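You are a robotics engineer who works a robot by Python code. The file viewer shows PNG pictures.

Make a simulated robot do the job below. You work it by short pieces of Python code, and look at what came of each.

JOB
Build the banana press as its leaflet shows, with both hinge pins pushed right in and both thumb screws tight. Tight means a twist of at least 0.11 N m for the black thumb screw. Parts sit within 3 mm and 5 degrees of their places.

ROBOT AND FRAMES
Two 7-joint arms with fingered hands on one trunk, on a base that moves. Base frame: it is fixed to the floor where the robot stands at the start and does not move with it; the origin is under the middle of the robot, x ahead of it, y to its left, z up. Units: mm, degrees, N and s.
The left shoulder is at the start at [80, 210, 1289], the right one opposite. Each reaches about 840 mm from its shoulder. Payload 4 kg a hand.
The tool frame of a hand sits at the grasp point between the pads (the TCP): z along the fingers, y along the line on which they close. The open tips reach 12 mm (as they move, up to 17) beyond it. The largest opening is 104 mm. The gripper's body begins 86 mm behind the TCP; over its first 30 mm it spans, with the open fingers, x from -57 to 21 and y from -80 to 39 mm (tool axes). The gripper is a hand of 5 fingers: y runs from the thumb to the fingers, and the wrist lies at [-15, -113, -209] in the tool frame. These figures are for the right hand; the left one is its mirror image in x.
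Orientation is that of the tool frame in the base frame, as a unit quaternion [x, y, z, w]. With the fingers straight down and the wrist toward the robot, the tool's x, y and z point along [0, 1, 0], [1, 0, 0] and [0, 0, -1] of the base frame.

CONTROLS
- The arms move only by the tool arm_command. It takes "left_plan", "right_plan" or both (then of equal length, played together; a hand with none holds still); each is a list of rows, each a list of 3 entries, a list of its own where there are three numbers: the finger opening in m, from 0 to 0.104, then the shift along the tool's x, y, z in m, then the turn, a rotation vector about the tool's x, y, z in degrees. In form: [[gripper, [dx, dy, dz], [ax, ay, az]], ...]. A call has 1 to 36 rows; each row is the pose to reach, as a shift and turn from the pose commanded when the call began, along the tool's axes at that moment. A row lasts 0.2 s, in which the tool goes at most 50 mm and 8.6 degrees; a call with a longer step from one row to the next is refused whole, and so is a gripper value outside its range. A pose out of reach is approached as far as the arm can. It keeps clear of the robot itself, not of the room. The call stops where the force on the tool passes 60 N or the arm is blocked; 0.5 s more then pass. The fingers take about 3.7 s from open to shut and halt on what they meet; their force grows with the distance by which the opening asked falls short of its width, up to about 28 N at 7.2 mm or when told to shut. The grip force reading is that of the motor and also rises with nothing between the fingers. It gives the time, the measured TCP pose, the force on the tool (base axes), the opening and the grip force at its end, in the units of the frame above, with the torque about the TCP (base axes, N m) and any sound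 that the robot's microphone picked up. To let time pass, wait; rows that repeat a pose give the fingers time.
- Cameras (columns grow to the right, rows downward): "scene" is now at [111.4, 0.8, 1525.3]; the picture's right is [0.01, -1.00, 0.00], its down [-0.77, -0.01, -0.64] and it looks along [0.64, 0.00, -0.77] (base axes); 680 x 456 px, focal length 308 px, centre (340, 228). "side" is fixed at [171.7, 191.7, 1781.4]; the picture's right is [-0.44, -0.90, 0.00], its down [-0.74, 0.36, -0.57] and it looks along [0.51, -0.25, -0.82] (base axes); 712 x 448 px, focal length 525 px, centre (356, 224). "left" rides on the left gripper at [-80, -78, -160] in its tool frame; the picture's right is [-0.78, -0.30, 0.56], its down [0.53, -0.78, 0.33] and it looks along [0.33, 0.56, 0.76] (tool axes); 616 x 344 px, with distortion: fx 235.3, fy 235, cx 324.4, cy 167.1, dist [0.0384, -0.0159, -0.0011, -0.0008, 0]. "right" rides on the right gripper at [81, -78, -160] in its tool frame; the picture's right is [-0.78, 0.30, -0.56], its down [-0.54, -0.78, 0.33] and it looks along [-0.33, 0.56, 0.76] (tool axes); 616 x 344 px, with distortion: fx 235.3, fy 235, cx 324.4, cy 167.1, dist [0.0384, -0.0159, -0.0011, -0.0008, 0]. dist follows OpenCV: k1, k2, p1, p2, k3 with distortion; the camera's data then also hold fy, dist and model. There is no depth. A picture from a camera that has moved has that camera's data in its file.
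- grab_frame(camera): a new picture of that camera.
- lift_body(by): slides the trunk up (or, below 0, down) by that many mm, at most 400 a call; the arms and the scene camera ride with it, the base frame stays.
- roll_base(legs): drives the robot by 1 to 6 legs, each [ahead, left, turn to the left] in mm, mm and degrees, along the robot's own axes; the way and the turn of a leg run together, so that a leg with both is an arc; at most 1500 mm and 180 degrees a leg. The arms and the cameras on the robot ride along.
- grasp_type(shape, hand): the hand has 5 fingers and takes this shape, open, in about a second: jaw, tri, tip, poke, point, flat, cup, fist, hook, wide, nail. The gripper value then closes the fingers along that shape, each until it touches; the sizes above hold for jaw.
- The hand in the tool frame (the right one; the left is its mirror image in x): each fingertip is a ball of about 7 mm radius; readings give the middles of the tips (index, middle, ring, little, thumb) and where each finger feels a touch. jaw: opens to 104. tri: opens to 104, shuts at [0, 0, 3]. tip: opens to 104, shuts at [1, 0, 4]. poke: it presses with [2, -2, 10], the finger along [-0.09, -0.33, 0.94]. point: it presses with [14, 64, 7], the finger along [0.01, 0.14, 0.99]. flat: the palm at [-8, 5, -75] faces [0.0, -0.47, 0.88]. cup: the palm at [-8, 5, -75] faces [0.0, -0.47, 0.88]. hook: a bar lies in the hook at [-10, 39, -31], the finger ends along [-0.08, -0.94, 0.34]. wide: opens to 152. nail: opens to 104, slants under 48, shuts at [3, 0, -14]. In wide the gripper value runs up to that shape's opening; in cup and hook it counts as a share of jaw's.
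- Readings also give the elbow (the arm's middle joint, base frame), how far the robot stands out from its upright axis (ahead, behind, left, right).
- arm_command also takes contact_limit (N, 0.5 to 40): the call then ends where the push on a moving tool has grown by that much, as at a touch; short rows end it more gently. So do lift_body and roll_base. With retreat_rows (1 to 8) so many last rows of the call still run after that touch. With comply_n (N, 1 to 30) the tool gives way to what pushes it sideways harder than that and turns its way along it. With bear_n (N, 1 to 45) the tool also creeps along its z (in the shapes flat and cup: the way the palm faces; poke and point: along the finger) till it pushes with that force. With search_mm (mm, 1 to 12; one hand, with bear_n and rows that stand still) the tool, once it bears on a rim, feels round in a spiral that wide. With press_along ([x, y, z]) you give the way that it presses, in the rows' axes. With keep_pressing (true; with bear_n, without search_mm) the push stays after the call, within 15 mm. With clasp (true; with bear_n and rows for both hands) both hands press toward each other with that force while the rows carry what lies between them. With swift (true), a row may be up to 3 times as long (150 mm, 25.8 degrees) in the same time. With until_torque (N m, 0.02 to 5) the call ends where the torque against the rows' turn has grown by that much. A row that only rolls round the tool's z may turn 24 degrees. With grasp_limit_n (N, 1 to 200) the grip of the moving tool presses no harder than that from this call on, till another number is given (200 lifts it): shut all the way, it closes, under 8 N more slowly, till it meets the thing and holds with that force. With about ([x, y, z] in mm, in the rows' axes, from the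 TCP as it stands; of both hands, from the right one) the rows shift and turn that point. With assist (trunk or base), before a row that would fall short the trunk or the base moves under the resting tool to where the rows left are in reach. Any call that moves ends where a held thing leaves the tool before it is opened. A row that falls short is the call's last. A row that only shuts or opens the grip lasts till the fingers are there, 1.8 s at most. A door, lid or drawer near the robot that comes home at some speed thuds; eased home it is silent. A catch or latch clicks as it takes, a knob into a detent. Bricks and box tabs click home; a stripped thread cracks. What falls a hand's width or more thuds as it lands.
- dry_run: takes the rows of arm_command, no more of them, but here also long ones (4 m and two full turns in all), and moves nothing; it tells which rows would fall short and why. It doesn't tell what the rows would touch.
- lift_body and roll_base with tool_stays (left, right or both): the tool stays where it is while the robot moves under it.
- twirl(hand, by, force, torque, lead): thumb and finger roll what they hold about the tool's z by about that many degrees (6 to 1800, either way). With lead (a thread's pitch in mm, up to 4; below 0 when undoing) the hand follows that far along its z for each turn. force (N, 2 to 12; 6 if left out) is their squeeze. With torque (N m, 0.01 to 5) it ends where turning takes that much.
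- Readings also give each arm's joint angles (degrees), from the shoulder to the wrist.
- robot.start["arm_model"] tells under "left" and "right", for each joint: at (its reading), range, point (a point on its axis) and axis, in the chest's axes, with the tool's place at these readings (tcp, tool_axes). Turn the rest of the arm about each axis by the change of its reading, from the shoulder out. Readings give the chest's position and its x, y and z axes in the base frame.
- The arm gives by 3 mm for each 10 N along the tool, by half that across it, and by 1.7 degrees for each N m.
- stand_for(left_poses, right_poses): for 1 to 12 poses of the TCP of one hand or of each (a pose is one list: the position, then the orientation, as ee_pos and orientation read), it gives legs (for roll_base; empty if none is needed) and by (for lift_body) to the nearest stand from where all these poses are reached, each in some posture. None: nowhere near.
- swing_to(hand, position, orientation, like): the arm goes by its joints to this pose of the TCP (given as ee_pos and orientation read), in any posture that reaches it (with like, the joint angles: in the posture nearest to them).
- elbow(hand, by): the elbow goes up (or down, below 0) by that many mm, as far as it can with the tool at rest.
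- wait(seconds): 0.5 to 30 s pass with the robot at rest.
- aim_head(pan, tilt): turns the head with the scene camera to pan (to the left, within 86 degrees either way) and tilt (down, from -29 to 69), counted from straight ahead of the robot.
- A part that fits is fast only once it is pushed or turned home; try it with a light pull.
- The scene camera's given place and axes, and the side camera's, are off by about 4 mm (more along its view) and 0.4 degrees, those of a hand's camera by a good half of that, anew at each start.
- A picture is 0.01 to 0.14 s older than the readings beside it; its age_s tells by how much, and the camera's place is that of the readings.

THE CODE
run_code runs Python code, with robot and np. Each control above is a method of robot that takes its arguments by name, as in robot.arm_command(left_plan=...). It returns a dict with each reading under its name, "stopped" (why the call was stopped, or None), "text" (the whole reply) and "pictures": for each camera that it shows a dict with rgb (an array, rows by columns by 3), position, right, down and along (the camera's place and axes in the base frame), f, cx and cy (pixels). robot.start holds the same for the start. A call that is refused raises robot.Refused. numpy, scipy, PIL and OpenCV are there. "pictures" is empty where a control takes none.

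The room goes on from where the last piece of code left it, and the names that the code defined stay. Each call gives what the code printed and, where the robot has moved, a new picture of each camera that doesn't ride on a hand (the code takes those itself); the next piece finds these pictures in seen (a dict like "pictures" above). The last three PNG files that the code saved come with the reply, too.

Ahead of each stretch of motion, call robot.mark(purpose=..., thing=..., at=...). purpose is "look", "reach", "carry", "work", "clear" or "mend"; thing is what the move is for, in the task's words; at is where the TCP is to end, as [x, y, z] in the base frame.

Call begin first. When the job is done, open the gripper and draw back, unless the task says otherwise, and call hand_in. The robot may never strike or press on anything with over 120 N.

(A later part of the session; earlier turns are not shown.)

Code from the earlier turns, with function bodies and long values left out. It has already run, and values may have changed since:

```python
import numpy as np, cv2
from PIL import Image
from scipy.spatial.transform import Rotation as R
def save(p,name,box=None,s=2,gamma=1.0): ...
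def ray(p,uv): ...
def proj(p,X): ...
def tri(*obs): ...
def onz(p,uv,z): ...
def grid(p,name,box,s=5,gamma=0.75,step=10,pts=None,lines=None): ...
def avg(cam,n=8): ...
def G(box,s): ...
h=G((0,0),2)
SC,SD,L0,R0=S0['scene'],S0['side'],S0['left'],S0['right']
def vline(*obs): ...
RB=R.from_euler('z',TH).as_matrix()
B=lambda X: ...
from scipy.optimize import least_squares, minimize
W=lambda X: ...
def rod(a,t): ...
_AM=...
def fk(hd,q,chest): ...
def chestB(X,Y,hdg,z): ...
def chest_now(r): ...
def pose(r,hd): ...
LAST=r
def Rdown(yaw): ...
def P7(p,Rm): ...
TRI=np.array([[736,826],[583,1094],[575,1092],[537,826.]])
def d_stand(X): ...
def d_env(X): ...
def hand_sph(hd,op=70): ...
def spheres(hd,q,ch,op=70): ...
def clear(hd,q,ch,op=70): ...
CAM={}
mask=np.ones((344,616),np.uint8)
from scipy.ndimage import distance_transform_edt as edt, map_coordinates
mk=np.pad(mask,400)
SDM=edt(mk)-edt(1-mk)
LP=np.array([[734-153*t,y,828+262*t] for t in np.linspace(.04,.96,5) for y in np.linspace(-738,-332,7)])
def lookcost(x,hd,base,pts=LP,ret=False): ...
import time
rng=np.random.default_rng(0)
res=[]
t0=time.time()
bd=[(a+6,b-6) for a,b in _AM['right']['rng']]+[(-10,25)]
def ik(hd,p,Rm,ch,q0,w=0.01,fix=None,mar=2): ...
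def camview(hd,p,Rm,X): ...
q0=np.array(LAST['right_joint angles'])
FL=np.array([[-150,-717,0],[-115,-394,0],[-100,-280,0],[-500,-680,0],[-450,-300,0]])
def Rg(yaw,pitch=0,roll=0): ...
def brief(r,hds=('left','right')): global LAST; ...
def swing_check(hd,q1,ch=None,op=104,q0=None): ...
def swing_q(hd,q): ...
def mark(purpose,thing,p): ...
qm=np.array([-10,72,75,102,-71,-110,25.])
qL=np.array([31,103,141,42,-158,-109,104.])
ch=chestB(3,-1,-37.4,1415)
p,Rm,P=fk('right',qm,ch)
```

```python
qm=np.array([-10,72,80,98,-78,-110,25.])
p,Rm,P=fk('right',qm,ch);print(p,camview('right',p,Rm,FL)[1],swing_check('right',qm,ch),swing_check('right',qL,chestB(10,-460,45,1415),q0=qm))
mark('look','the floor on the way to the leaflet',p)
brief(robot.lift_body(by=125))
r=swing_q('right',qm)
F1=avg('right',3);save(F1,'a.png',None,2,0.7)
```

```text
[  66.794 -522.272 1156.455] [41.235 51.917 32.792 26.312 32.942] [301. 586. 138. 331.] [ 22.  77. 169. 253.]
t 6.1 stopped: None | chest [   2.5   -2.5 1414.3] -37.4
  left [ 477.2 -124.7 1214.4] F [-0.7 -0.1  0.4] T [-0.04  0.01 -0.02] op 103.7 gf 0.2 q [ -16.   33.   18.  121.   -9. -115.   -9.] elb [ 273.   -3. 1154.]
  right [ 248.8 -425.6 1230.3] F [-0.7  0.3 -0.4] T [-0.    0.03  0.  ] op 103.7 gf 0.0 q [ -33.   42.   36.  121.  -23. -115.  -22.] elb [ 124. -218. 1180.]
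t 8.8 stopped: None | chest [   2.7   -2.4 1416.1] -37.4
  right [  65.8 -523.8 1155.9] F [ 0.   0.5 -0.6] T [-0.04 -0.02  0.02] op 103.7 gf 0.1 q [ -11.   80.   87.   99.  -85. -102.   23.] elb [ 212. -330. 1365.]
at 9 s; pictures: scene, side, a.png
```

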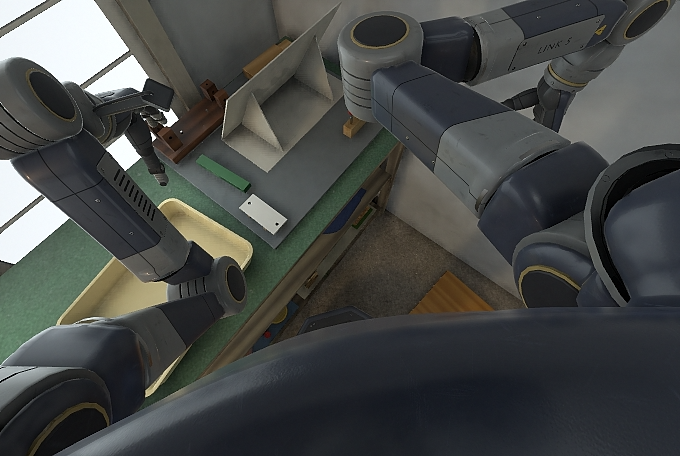

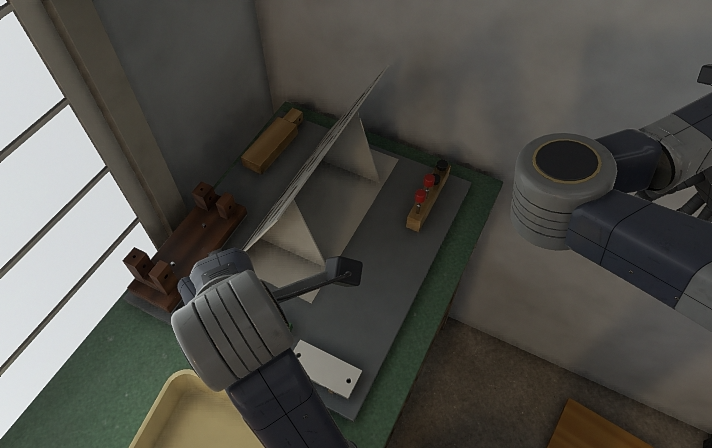

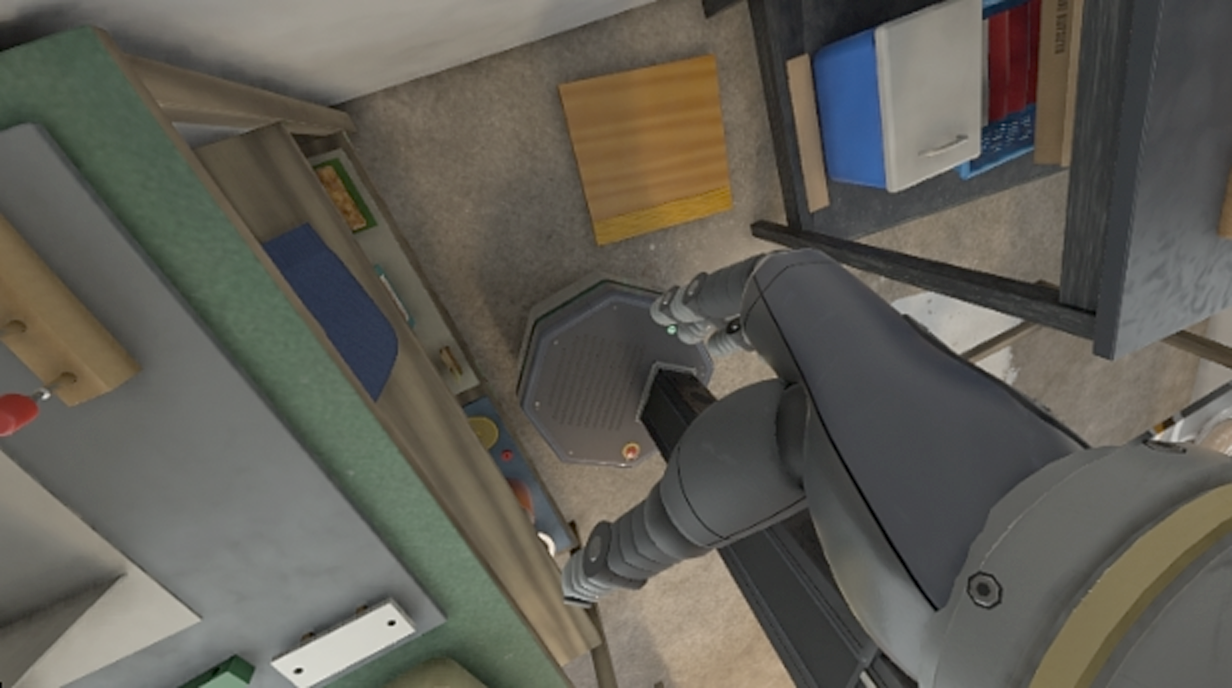

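```python
SD1=avg('side',4);SC1=avg('scene',4)
print(B(F1['position']))
grid(F1,'a.png',(240,0,420,170),7,0.8)
grid(SD1,'b.png',(530,370,690,448),7,0.6)
grid(SC1,'c.png',(380,250,530,330),8,0.6)
```

```text
[  77.397 -636.203 1312.2  ]
at 9 s; pictures: a.png, b.png, c.png
```

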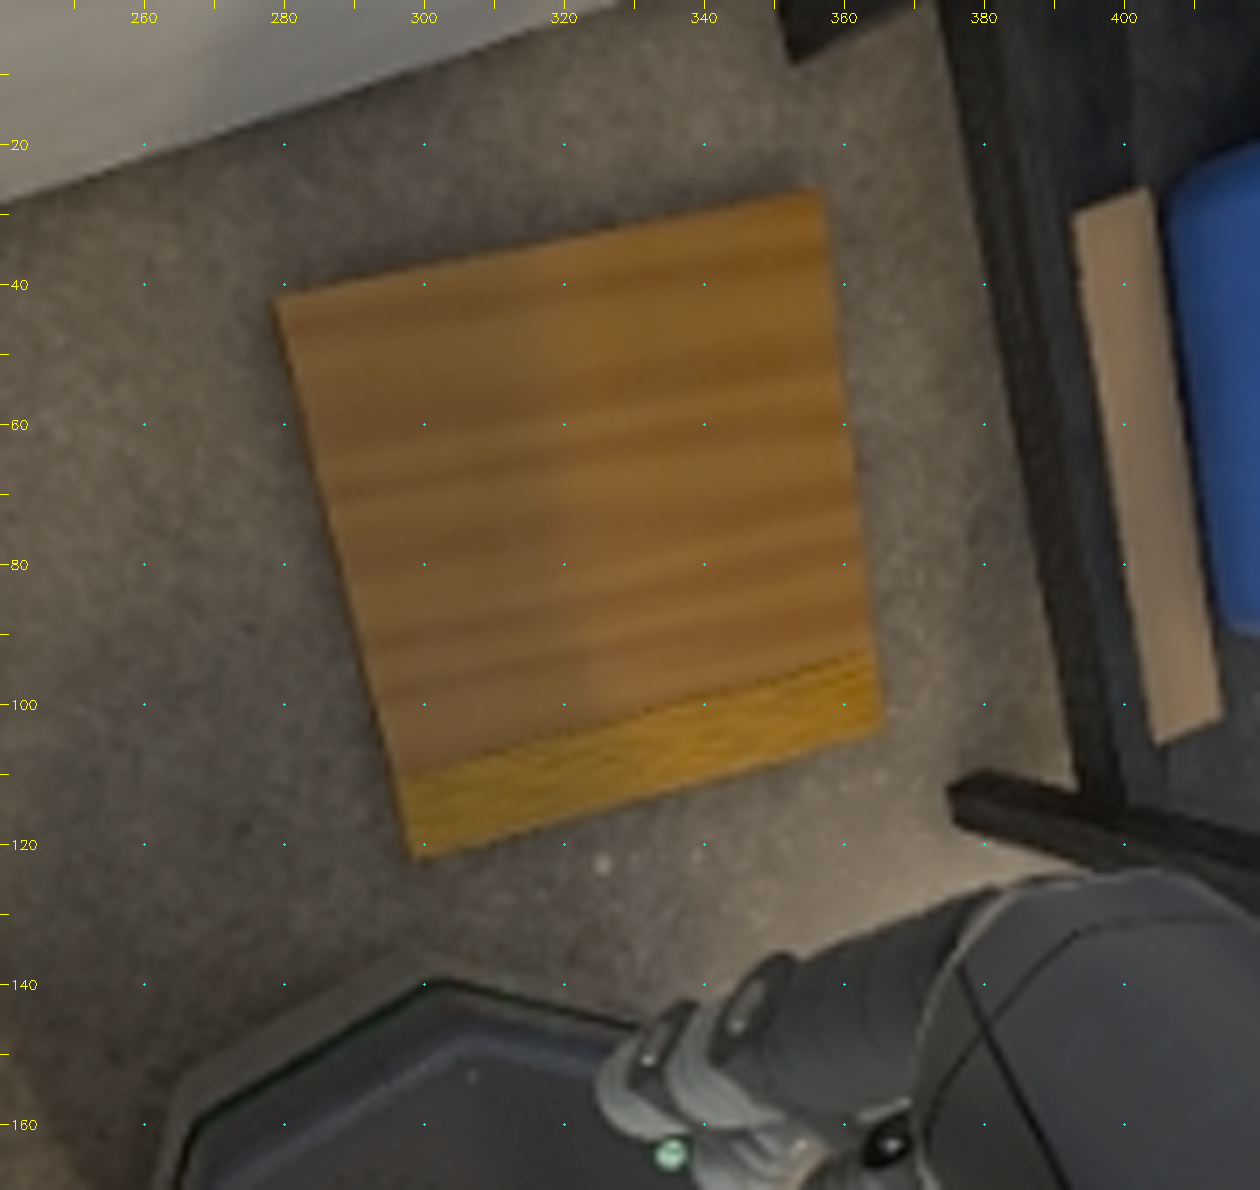

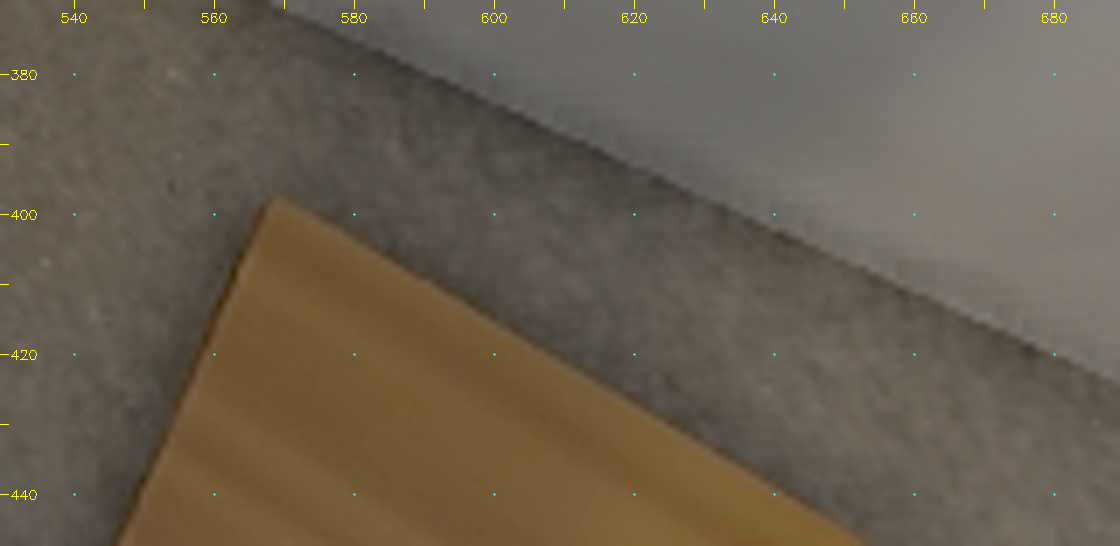

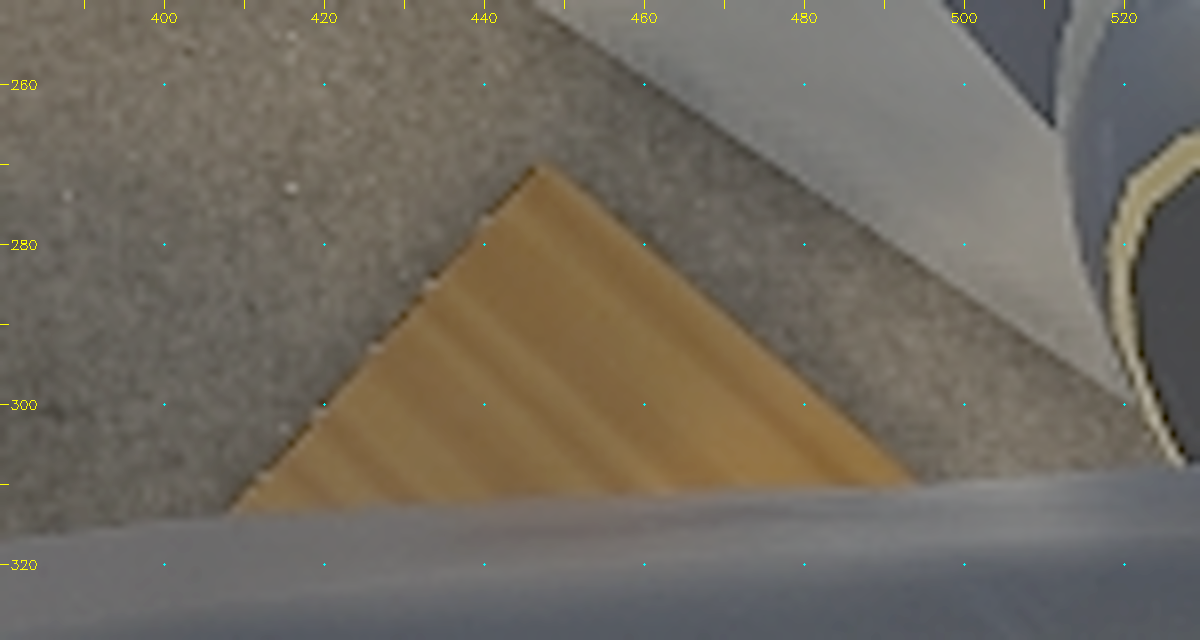

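```python
ga=G((240,0),7)
X,e=tri((F1,ga(275,299)),(SD1,G((530,370),7)(272,197)),(SC1,G((380,250),8)(540,164)),(R0,G((180,290),9)(745,382)));print(B(X),e)
z=max(X[2],0)
for uv in [ga(275,299),ga(822,186),ga(887,725),ga(413,862),ga(398,780)]: print(B(onz(F1,uv,z)))
print('table leg',B(onz(F1,ga(948,790),0)),B(onz(F1,ga(790,62),0)),'wall',B(onz(F1,ga(0,205),0)),B(onz(F1,ga(620,0),0)))
print('table top',B(onz(F1,h(1114,358),800)),B(onz(F1,h(1163,0),800)))
print('bench leg',B(onz(F1,h(354,128),0)),B(onz(F1,h(578,525),0)))
for uv in [ga(405,950),ga(178,1078),h(516,395),h(560,465),h(632,470)]: print('base',[onz(F1,uv,z)[:2].round() for z in (60,120,200)])
grid(F1,'a.png',(130,30,380,344),4,0.7)
```

```text
[-148.233 -710.031   41.7  ] [array([-1.4, -0.1]), array([0.5, 1.5]), array([-0.6, -0.3]), array([0.7, 1.5])]
[-154.26  -707.603   41.7  ]
[-563.509 -657.142   41.7  ]
[-515.246 -270.1     41.7  ]
[-101.72  -319.263   41.7  ]
[-114.019 -381.815   41.7  ]
table leg [-576.47  -182.152    0.   ] [-581.048 -739.36     0.   ] wall [ -11.676 -811.518    0.   ] [-465.857 -808.317    0.   ]
table top [-838.52    76.298  800.   ] [-839.643 -515.077  800.   ]
bench leg [ 306.473 -762.472    0.   ] [314.713 569.123   0.   ]
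base [array([ 105., -250.]), array([ 122., -260.]), array([ 144., -273.])]
base [array([ 251., -110.]), array([ 260., -127.]), array([ 273., -149.])]
base [array([232., 151.]), array([242., 122.]), array([256.,  83.])]
base [array([ 48., 369.]), array([ 67., 330.]), array([ 93., 277.])]
base [array([-197.,  368.]), array([-166.,  329.]), array([-124.,  276.])]
at 9 s; pictures: a.png
```

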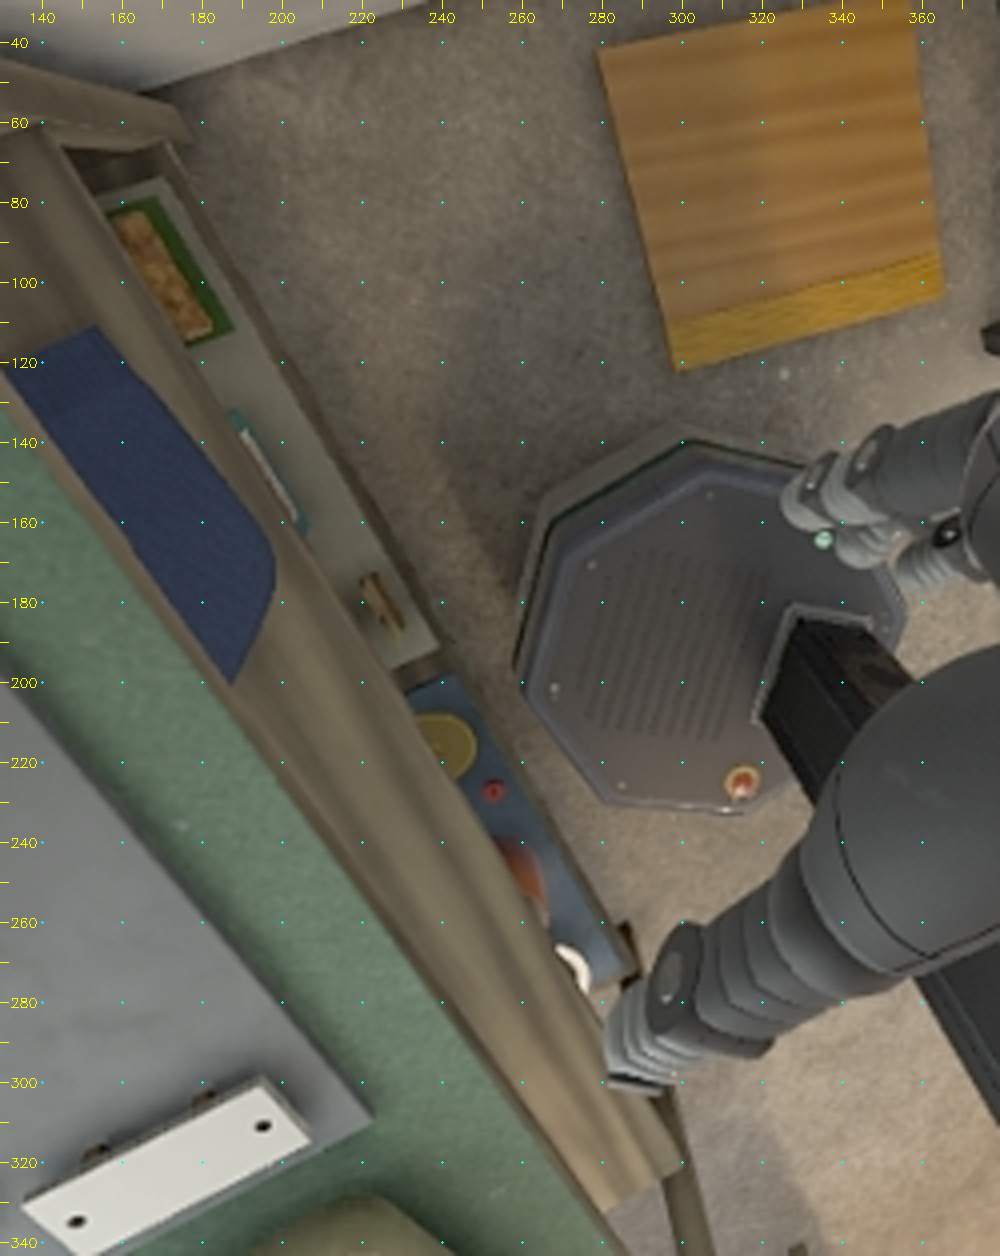

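```python
def legs_end(legs):
    c,Rc=chest_now(LAST);x=c[:2].copy();th=np.arctan2(Rc[1,0],Rc[0,0])
    for a,l,t in legs:
        t=np.radians(t)
        for i in range(50):
            m=th+t/100;x+=np.array([a*np.cos(m)-l*np.sin(m),a*np.sin(m)+l*np.cos(m)])/50;th+=t/50
    return x.round(),round(np.degrees(th),1)
def ask(name,**k):
    x=robot.stand_for(**k);print(name,x['legs'],x['by'],legs_end(x['legs']) if x['legs'] else '')
ask('R screws',right_poses=[P7([432,-745,885],Rdown(0))])
ask('L screws',left_poses=[P7([432,-700,885],Rdown(0))])
for hd in ['left','right']:
    ask(hd+' base',**{hd+'_poses':[P7([830,-320,845],Rdown(0))]})
    ask(hd+' base tilt',**{hd+'_poses':[P7([830,-320,845],Rg(0,-25))]})
    ask(hd+' block',**{hd+'_poses':[P7([830,-630,845],Rdown(0))]})
    ask(hd+' block tilt',**{hd+'_poses':[P7([830,-630,845],Rg(0,-35))]})
    ask(hd+' 700',**{hd+'_poses':[P7([700,-630,1150],Rg(0,0))]})
```

```text
R screws None None 
L screws [[0.0, 0.0, -90.0]] -300.0 (array([ 3., -2.]), np.float64(-127.4))
left base [[0.0, 0.0, -60.0]] -300.0 (array([ 3., -2.]), np.float64(-97.4))
left base tilt [[0.0, 0.0, -60.0]] -400.0 (array([ 3., -2.]), np.float64(-97.4))
left block None None 
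left block tilt None None 
left 700 None None 
right base None None 
right base tilt [[0.0, 0.0, 60.0]] -400.0 (array([ 3., -2.]), np.float64(22.6))
right block None None 
right block tilt None None 
right 700 None None
at 9 s; pictures: scene, side
```

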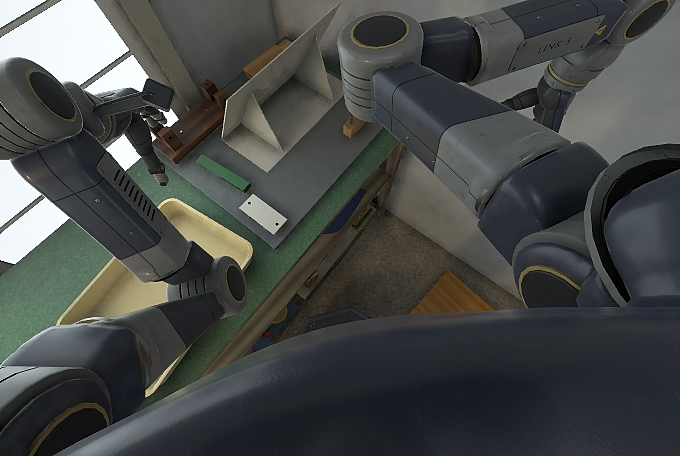

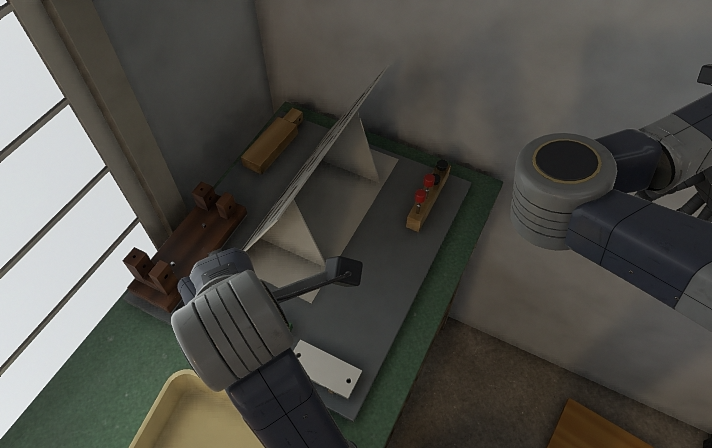

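```python
L1=avg('left',4)
ST=(24,-58,37)
res=[];t0=time.time()
bd=[(a+5,b-5) for a,b in _AM['right']['rng']]+[(25,25.1)]
while time.time()-t0<20:
    x0=np.array([rng.uniform(30,90),rng.uniform(60,110),rng.uniform(40,140),rng.uniform(10,70),rng.uniform(-160,-40),rng.uniform(-110,-40),rng.uniform(-100,160),25])
    s=minimize(lookcost,x0,args=('right',ST),bounds=bd,method='L-BFGS-B',options=dict(maxiter=80));res.append((s.fun,s.x))
res.sort(key=lambda a:a[0])
lastf=None
for f,x in res[:25]:
    if lastf is None or abs(f-lastf)>.02: print(round(f,2),x.round())
    lastf=f
print(*lookcost(res[0][1],'right',ST,ret=True),sep='\n')
grid(L1,'a.png',(250,30,530,270),4.5,0.6)
```

```text
1.45 [  58.   91.  123.   13. -159. -110.   83.   25.]
1.59 [  53.   86.   85.   21. -124. -110.   77.   25.]
1.62 [  53.   84.   79.   20. -118. -110.   76.   25.]
1.69 [  60.   84.   79.    7. -115. -110.   79.   25.]
4.58 [  63.   82.   86.    7. -113.  -91.   16.   25.]
4.65 [ 61.  78.  75.   7. -79. -90.  45.  25.]
[ 765.813 -510.167 1296.048]
[[  0.   3.   2.   2.   2.   1. -11.]
 [ -4.  53.  61.  61.  62.  55.  -9.]
 [ -8.  49. 107. 121. 119.  57.  -7.]
 [-12.  45. 104. 142. 113.  60.  -4.]
 [-17.  42.  96.  80.  65.  34.  -2.]]
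[[0.79 0.8  0.81 0.83 0.84 0.85 0.86]
 [0.8  0.81 0.83 0.84 0.85 0.86 0.87]
 [0.81 0.82 0.84 0.85 0.87 0.88 0.89]
 [0.82 0.84 0.85 0.87 0.88 0.89 0.9 ]
 [0.83 0.85 0.86 0.88 0.89 0.9  0.91]]
[ 85.005  93.865 251.191 350.443]
[ 606.266 -481.817 1192.264]
[[ 211.911 -179.495 1415.7  ]
 [ 498.241 -270.17  1429.42 ]
 [ 741.135 -441.627 1384.706]]
at 9 s; pictures: a.png
```

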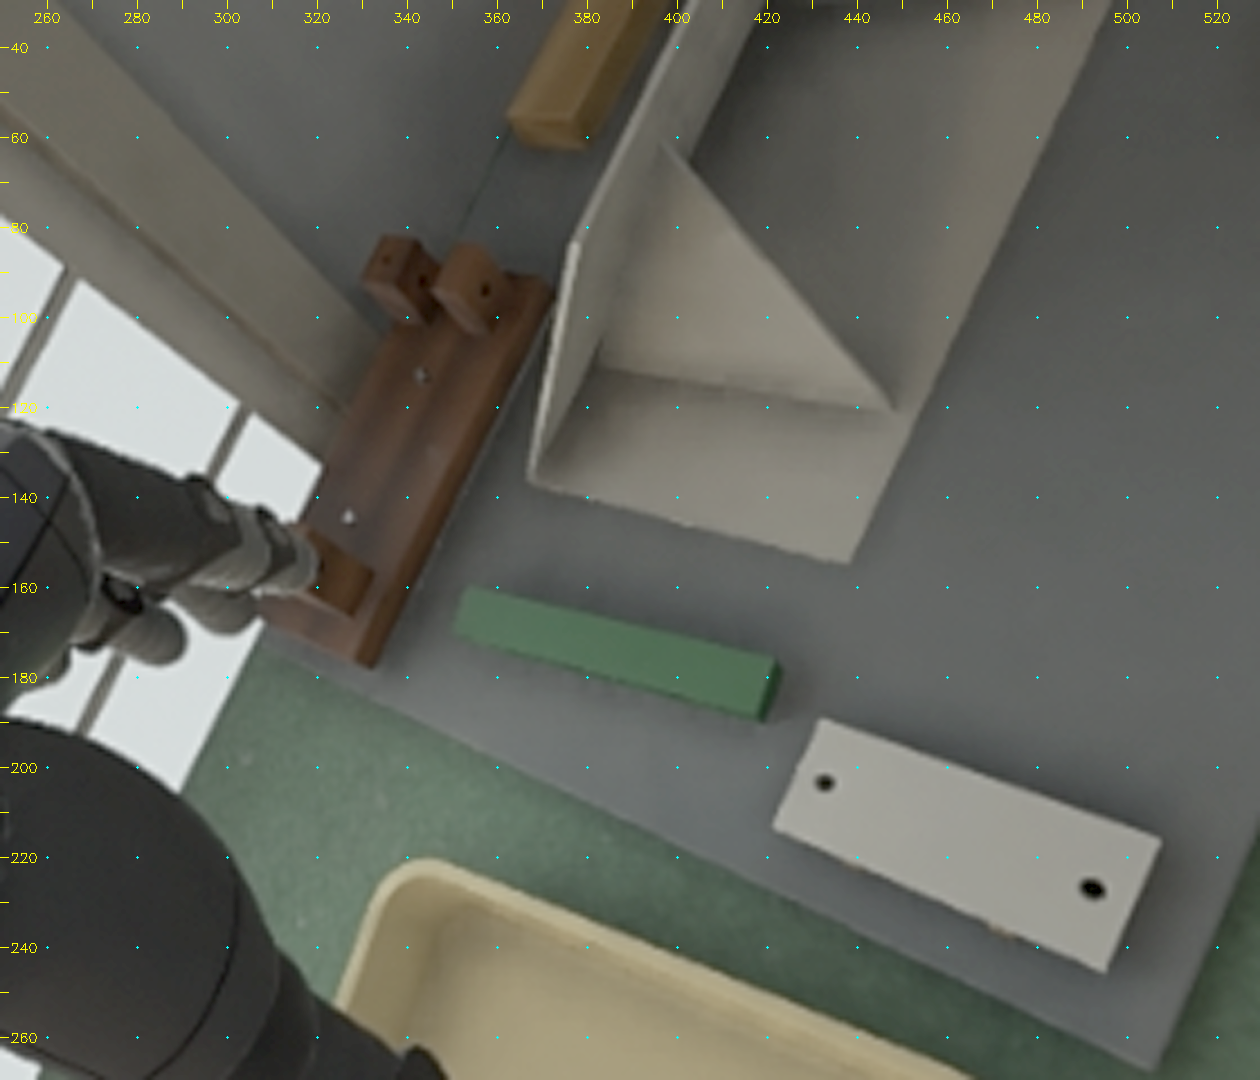

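```python
def leg_to(X,Y,hdg):
    c,Rc=chest_now(LAST);th=np.arctan2(Rc[1,0],Rc[0,0]);t=np.radians(hdg)-th
    d=np.array([X,Y])-c[:2];m=th+t/2
    k=1 if abs(t)<1e-6 else (t/2)/np.sin(t/2)
    return [float(k*(d[0]*np.cos(m)+d[1]*np.sin(m))),float(k*(-d[0]*np.sin(m)+d[1]*np.cos(m))),float(np.degrees(t))]
leg=leg_to(20,-54,37);print(leg,legs_end([leg]))
qL=np.array([53,86,85,22,-124,-108,77.])
pL=fk('right',qL,chestB(20,-54,37,1415))[0]
mark('look','leaflet',pL)
r=robot.roll_base(legs=[leg]);brief(r);print(r['robot x, y, heading'],B(r['robot x, y, heading'][:2]))
print(swing_check('right',qL))
```

```text
[18.795183417566825, -55.319845559626714, 74.4] (array([ 20., -54.]), np.float64(37.0))
t 12.5 stopped: None | chest [  19.6  -50.5 1415.8] 36.1
  left [ 271.6  368.5 1214.6] F [ 0.2 -0.3  0.4] T [-0.    0.03 -0.01] op 103.7 gf 0.1 q [ -16.   33.   18.  122.   -9. -115.   -9.] elb [  97.  208. 1149.]
  right [ 537.7 -138.7 1155.2] F [0.1 0.  0.4] T [0.02 0.01 0.03] op 103.7 gf 0.1 q [ -11.   80.   87.   99.  -85. -102.   23.] elb [ 391.   56. 1363.]
[46.2, -28.8, 73.7] [ 19.21 -50.94   0.  ]
[ 22. 105. 243. 276.]
at 13 s; pictures: scene, side
```

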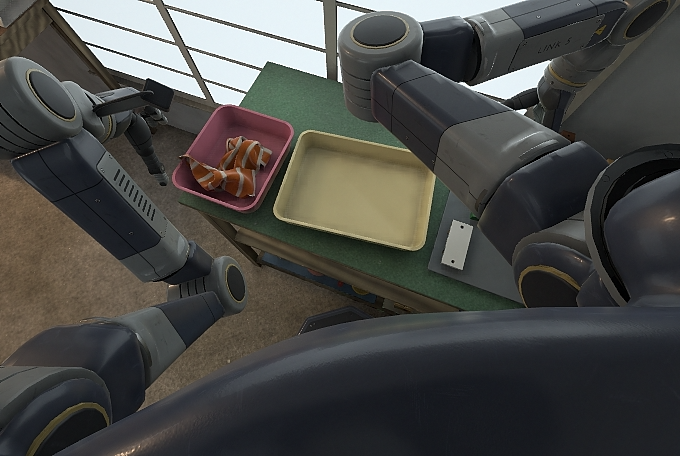

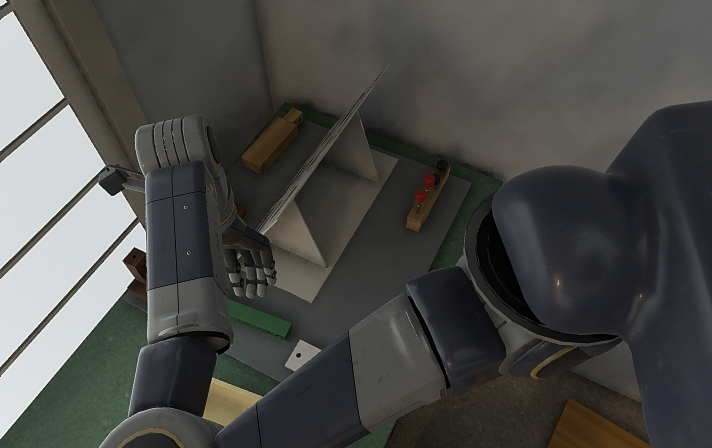

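```python
from scipy.spatial.transform import Slerp
from scipy.ndimage import gaussian_filter1d
CMD={hd:pose(LAST,hd) for hd in ['left','right']}   # commanded poses, bench frame
GR={'left':104.,'right':104.}
def sync(hd): CMD[hd]=pose(LAST,hd)
def path(hd,wps,v=40,w=7.5,blend=15,n=None,start=None):
    """poses through waypoints [(p,R,grip)], v mm and w degrees a row at most, eased at both ends"""
    p0,R0_=start or CMD[hd];P=[np.array(p0,float)];Rs=[R0_];Gs=[GR[hd]]
    for wp in wps:
        P.append(np.array(wp[0],float));Rs.append(Rs[-1] if len(wp)<2 or wp[1] is None else wp[1]);Gs.append(Gs[-1] if len(wp)<3 or wp[2] is None else wp[2])
    s=[0]
    for i in range(1,len(P)):
        a=np.degrees(R.from_matrix(Rs[i-1].T@Rs[i]).magnitude());s.append(s[-1]+max(np.linalg.norm(P[i]-P[i-1])/v,a/w,1e-3))
    s=np.array(s);N=n or max(int(np.ceil(s[-1]+(1 if s[-1]>1.5 else 0))),1)
    st=np.ones(N)
    if N>=3: st[0]=st[-1]=.5
    t=np.minimum(np.cumsum(st)/st.sum()*s[-1],s[-1])
    sl=Slerp(s,R.from_matrix(np.array(Rs)));P=np.array(P);out=[]
    for ti in t:
        b=min(blend/v,ti,s[-1]-ti);tt=np.clip(ti+np.linspace(-b,b,7),0,s[-1])
        out.append((np.array([np.interp(tt,s,P[:,k]).mean() for k in range(3)]),sl(ti).as_matrix(),float(np.interp(ti,s,Gs))))
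    return out
def rows(hd,ps):
    p0,R0_=CMD[hd]
    return [[g/1000,[float(a) for a in R0_.T@(p-p0)/1000],[float(a) for a in np.degrees(R.from_matrix(R0_.T@Rm).as_rotvec())]] for p,Rm,g in ps]
def sim(hd,ps,ch=None,q=None,show=True):
    q=np.array(LAST[hd+'_joint angles']) if q is None else q;ch=ch or chest_now(LAST);cm=[];em=0;Q=[]
    for p,Rm,g in ps:
        q,e=ik(hd,p,Rm,ch,q,w=0.1,mar=0.5);em=max(em,e);cm.append(clear(hd,q,ch,g).min(0));Q.append(q)
    if show: print('sim rows',len(ps),'err',round(em,1),'clear(stand,wall,rwall,bench)',np.min(cm,0).round(),'q end',q.round())
    return np.array(Q),np.array(cm),em
def dry(hd,ps):
    x=robot.dry_run(**{hd+'_plan':rows(hd,ps[:36])});print('dry:',x['text']);return x
def run(plans,quiet=False,**kw):
    n=len(next(iter(plans.values())));k=int(np.ceil(n/36));cuts=np.linspace(0,n,k+1).round().astype(int)
    for a,b in zip(cuts[:-1],cuts[1:]):
        r=robot.arm_command(**{hd+'_plan':rows(hd,ps[a:b]) for hd,ps in plans.items()},**kw)
        global LAST;LAST=r
        for hd,ps in plans.items():
            CMD[hd]=ps[b-1][:2];GR[hd]=ps[b-1][2]
            p,Rm=pose(r,hd);ep=p-CMD[hd][0];ea=np.degrees(R.from_matrix(Rm@CMD[hd][1].T).as_rotvec())
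            if not quiet: print('  off',hd,ep.round(1),ea.round(1))
            if r['stopped'] or any(x in kw for x in('bear_n','comply_n')) or np.linalg.norm(ep)>6: sync(hd)
        if r['stopped']: break
    if not quiet: brief(r,list(plans))
    return r
def go(hd,wps,v=40,w=7.5,blend=15,hold=0,quiet=False,**kw):
    ps=path(hd,wps,v,w,blend);return run({hd:ps+[ps[-1]]*hold},quiet,**kw)
F2=avg('right',3)
pL,RL,_=fk('right',qL,chest_now(LAST))
ps=path('right',[(pL,RL)]);print(pL);sim('right',ps);x=dry('right',ps)
save(F2,'a.png',None,2,0.7)
```

```text
[ 589.04  -491.156 1190.347]
sim rows 10 err 0.2 clear(stand,wall,rwall,bench) [ 43. 115. 244. 279.] q end [  54.   83.   70.   22. -110. -110.   76.]
dry: every row is in reach
right fingertips at the last pose, as now bent (base frame): [[768.0, -90.0, 1186.0], [752.0, -90.0, 1192.0], [738.0, -89.0, 1203.0], [732.0, -87.0, 1226.0], [767.0, 27.0, 1187.0]]
at 13 s; pictures: scene, side, a.png
```

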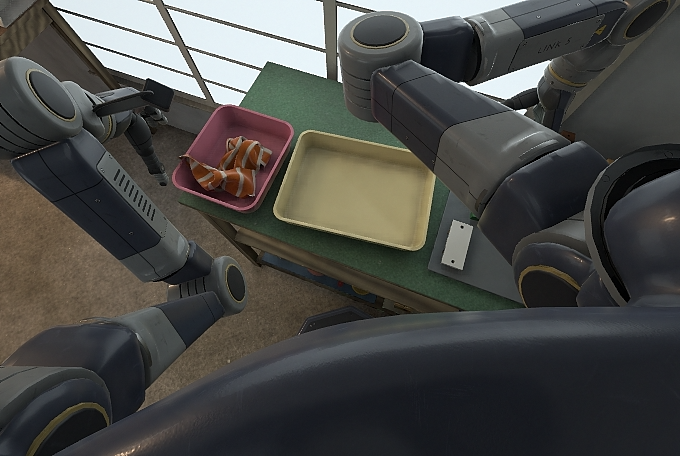

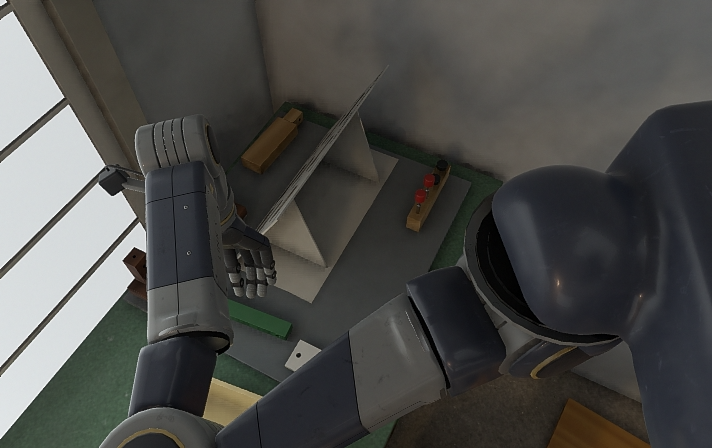

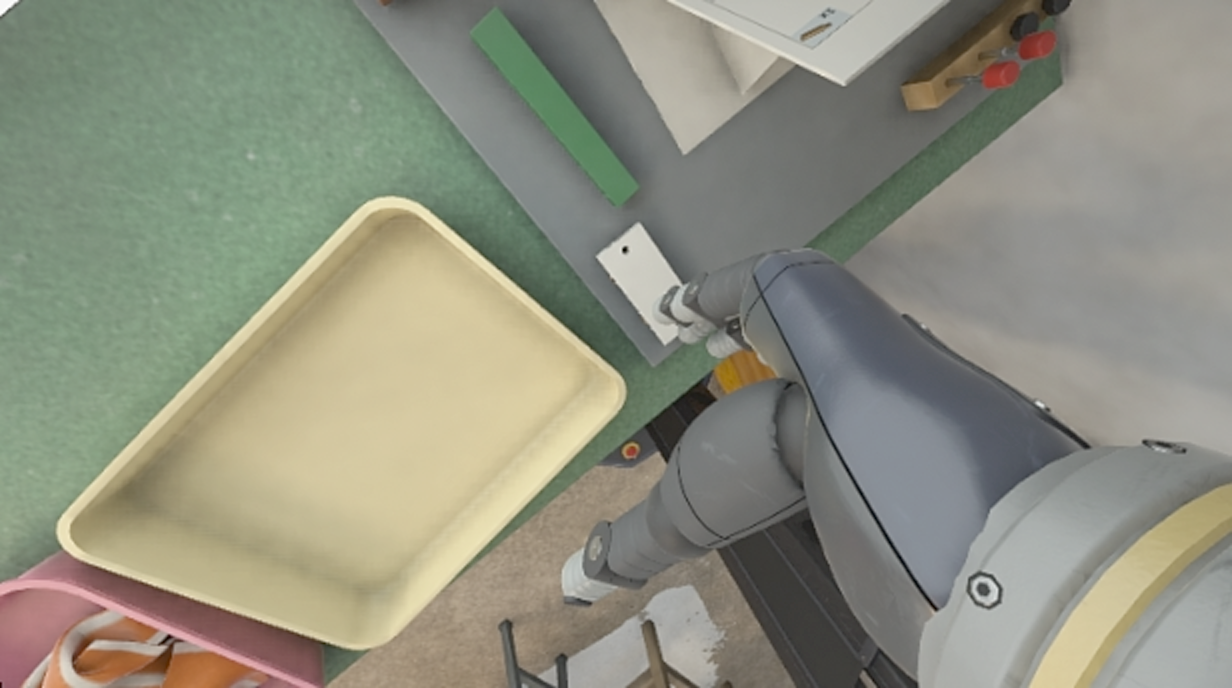

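```python
mark('look','leaflet',pL)
r=run({'right':ps})
F3=avg('right',10)
def rect(p,o,ex,ey,wd,ht,s=3):
    xs,ys=np.meshgrid(np.arange(int(wd*s))/s,np.arange(int(ht*s))/s)
    X=(np.array(o)+xs[...,None]*np.array(ex)+ys[...,None]*np.array(ey)).reshape(-1,3)@RB.T-p['position']
    c=np.stack([X@p['right'],X@p['down'],X@p['along']],1);x=c[:,0]/c[:,2];y=c[:,1]/c[:,2]
    if 'dist' in p:
        k1,k2,p1,p2,_=p['dist'];r2=np.minimum(x*x+y*y,3.2);f=1+k1*r2+k2*r2*r2
        x,y=x*f+2*p1*x*y+p2*(r2+2*x*x),y*f+p1*(r2+2*y*y)+2*p2*x*y
    u=(x*p['f']+p['cx']).reshape(xs.shape).astype(np.float32);v=(y*p.get('fy',p['f'])+p['cy']).reshape(xs.shape).astype(np.float32)
    return cv2.remap(np.asarray(p['rgb']),u,v,cv2.INTER_CUBIC)
im=rect(F3,[572,-765,1105],[0,1,0],[.5,0,-.866],460,335,3);Image.fromarray(im).save('a.png')
save(F3,'b.png',None,2,0.8)
```

```text
off right [-0.2 -0.1 -0.8] [ 0.3  0.1 -0.1]
t 15.7 stopped: None | chest [  20.1  -52.  1415.7] 36.1
  right [ 588.8 -491.2 1189.5] F [-0.2 -0.5 -0.6] T [-0.01 -0.01 -0.01] op 103.7 gf 0.0 q [  53.   84.   72.   23. -112. -110.   75.] elb [ 496. -243. 1375.]
   right joints allow a turn about the tool's z of : [0.0, -170.0]
at 16 s; pictures: scene, side, a.png, b.png
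```

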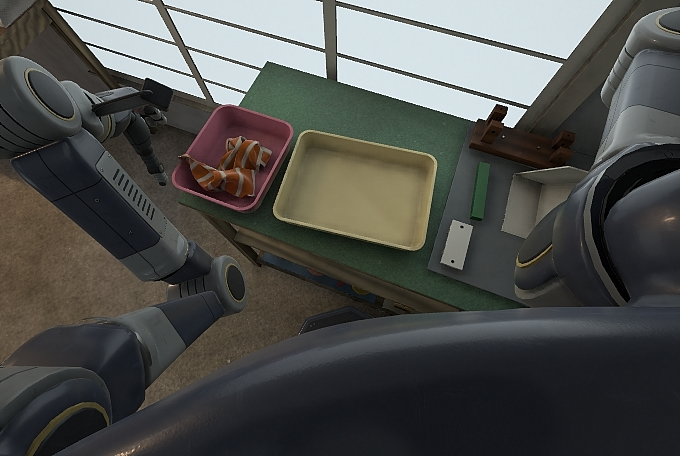

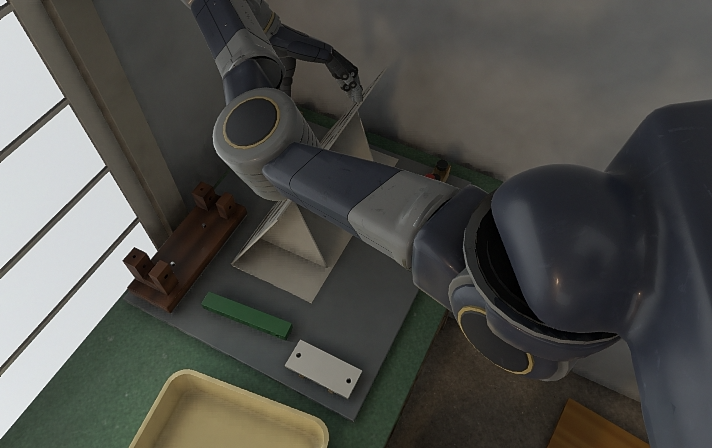

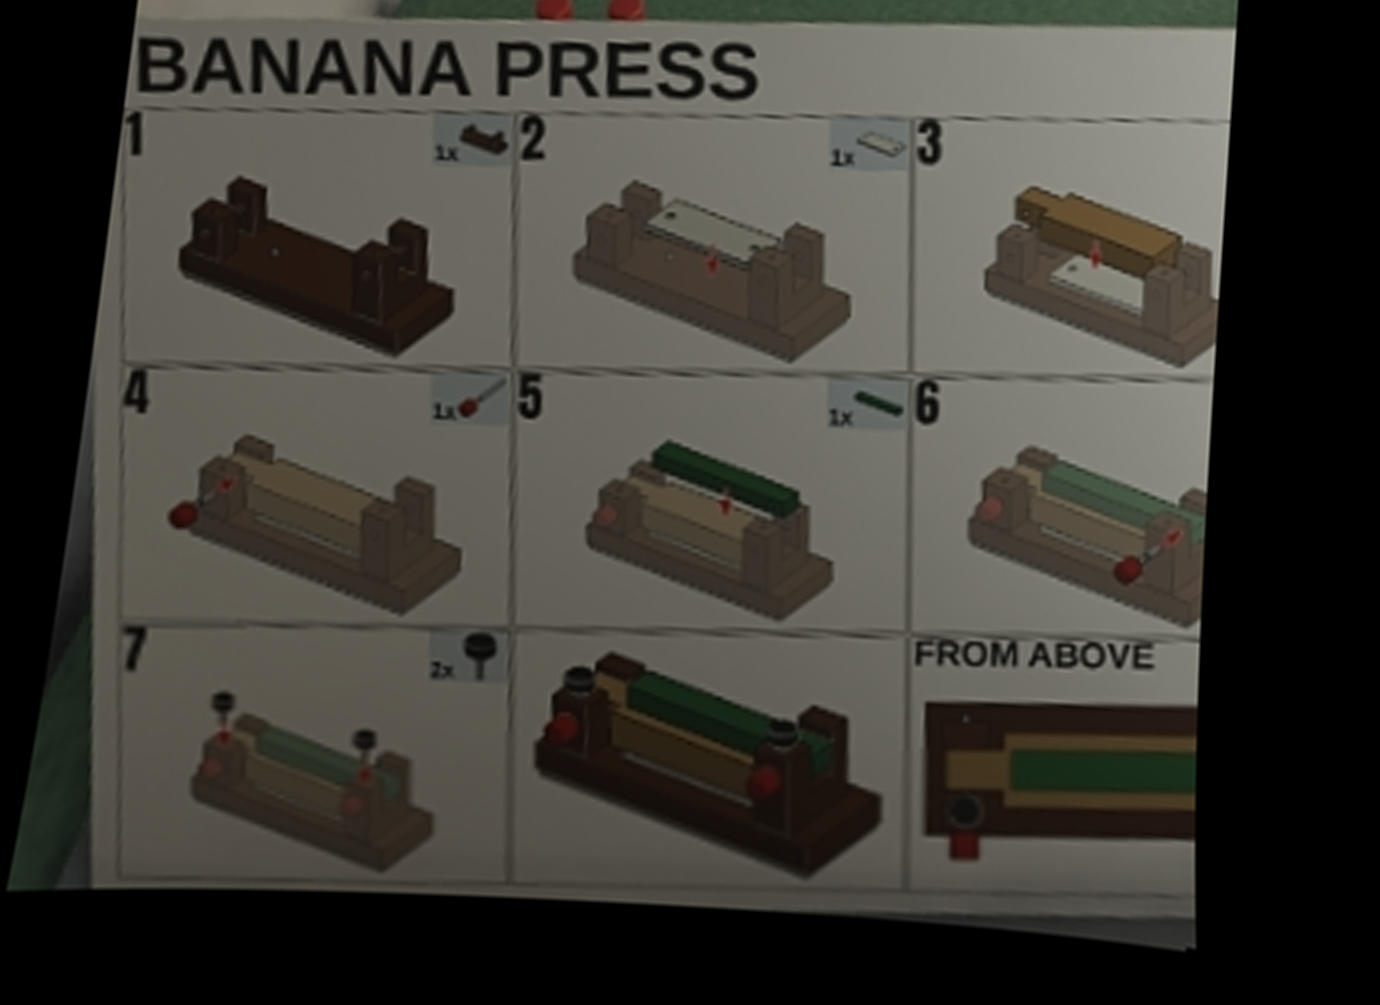

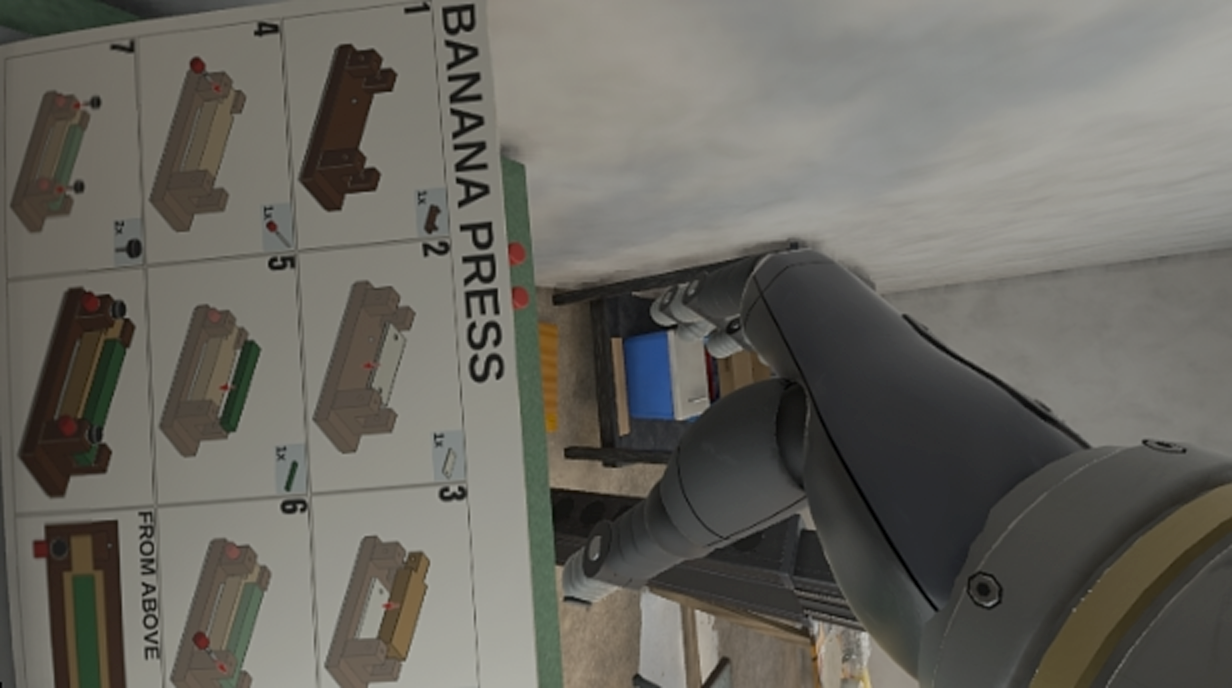

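```python
im=rect(F3,[590,-745,1075],[0,1,0],[.5,0,-.866],390,270,3.6).astype(float)
bg=cv2.GaussianBlur(cv2.dilate(im.max(2),np.ones((90,90))),(0,0),40)[...,None]
Image.fromarray((255*np.clip(im/np.maximum(bg,30),0,1)**0.7).astype(np.uint8)).save('a.png')
ps=path('right',[([690,-400,1170],Rg(-100)),([765,-330,1090],Rg(-70))]);Q,cm,_=sim('right',ps)
PB=np.array([[778,-187,846],[880,-187,846],[880,-458,846],[778,-458,846],[806,-570,858],[850,-765,858],[700,-330,885],[600,-330,1050]])
print(camview('right',ps[-1][0],ps[-1][1],PB))
x=dry('right',ps)
ps2=path('right',[([805,-322,1080],Rg(0))],start=ps[-1][:2]);Q2,cm,_=sim('right',ps2,q=Q[-1])
for dz in [-120,-160,-200]:
    c,Rc=chest_now(LAST);ch=(c+[0,0,dz],Rc)
    ps3=path('right',[([828,-322,838],Rg(0))],start=(np.array([805,-322,1080+dz]),Rg(0)));Q3,cm,_=sim('right',ps3,ch=ch,q=Q2[-1])
```

```text
sim rows 11 err 0.1 clear(stand,wall,rwall,bench) [ 77.  54. 251. 249.] q end [ 16.  69.  75.  52. -91. -61.  48.]
(array([[134.188, 323.933],
       [ 68.466, 262.136],
       [247.509, 144.939],
       [283.237, 186.554],
       [311.003, 144.037],
       [342.849,  95.386],
       [272.451, 271.073],
       [401.721, 341.752]]), array([20.067, 69.466, 74.663, 53.282, 12.511, 41.127, 10.33 ,  2.248]))
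dry: every row is in reach
right fingertips at the last pose, as now bent (base frame): [[860.0, 177.0, 1087.0], [851.0, 162.0, 1086.0], [842.0, 148.0, 1090.0], [833.0, 136.0, 1109.0], [758.0, 235.0, 1088.0]]
sim rows 11 err 0.1 clear(stand,wall,rwall,bench) [120.  20. 393. 239.] q end [ 29.  71.  82.  50. -42. -58. -52.]
sim rows 5 err 0.2 clear(stand,wall,rwall,bench) [ 10.  -2. 424.  -3.] q end [ 45.  63.  80.  17. -46. -36. -44.]
sim rows 4 err 0.1 clear(stand,wall,rwall,bench) [ 14.  -2. 424.  -3.] q end [ 39.  66.  82.  28. -44. -43. -47.]
sim rows 2 err 0.1 clear(stand,wall,rwall,bench) [ 17.  -2. 424.  -3.] q end [ 35.  69.  81.  36. -44. -49. -48.]
at 16 s; pictures: scene, side, a.png
```

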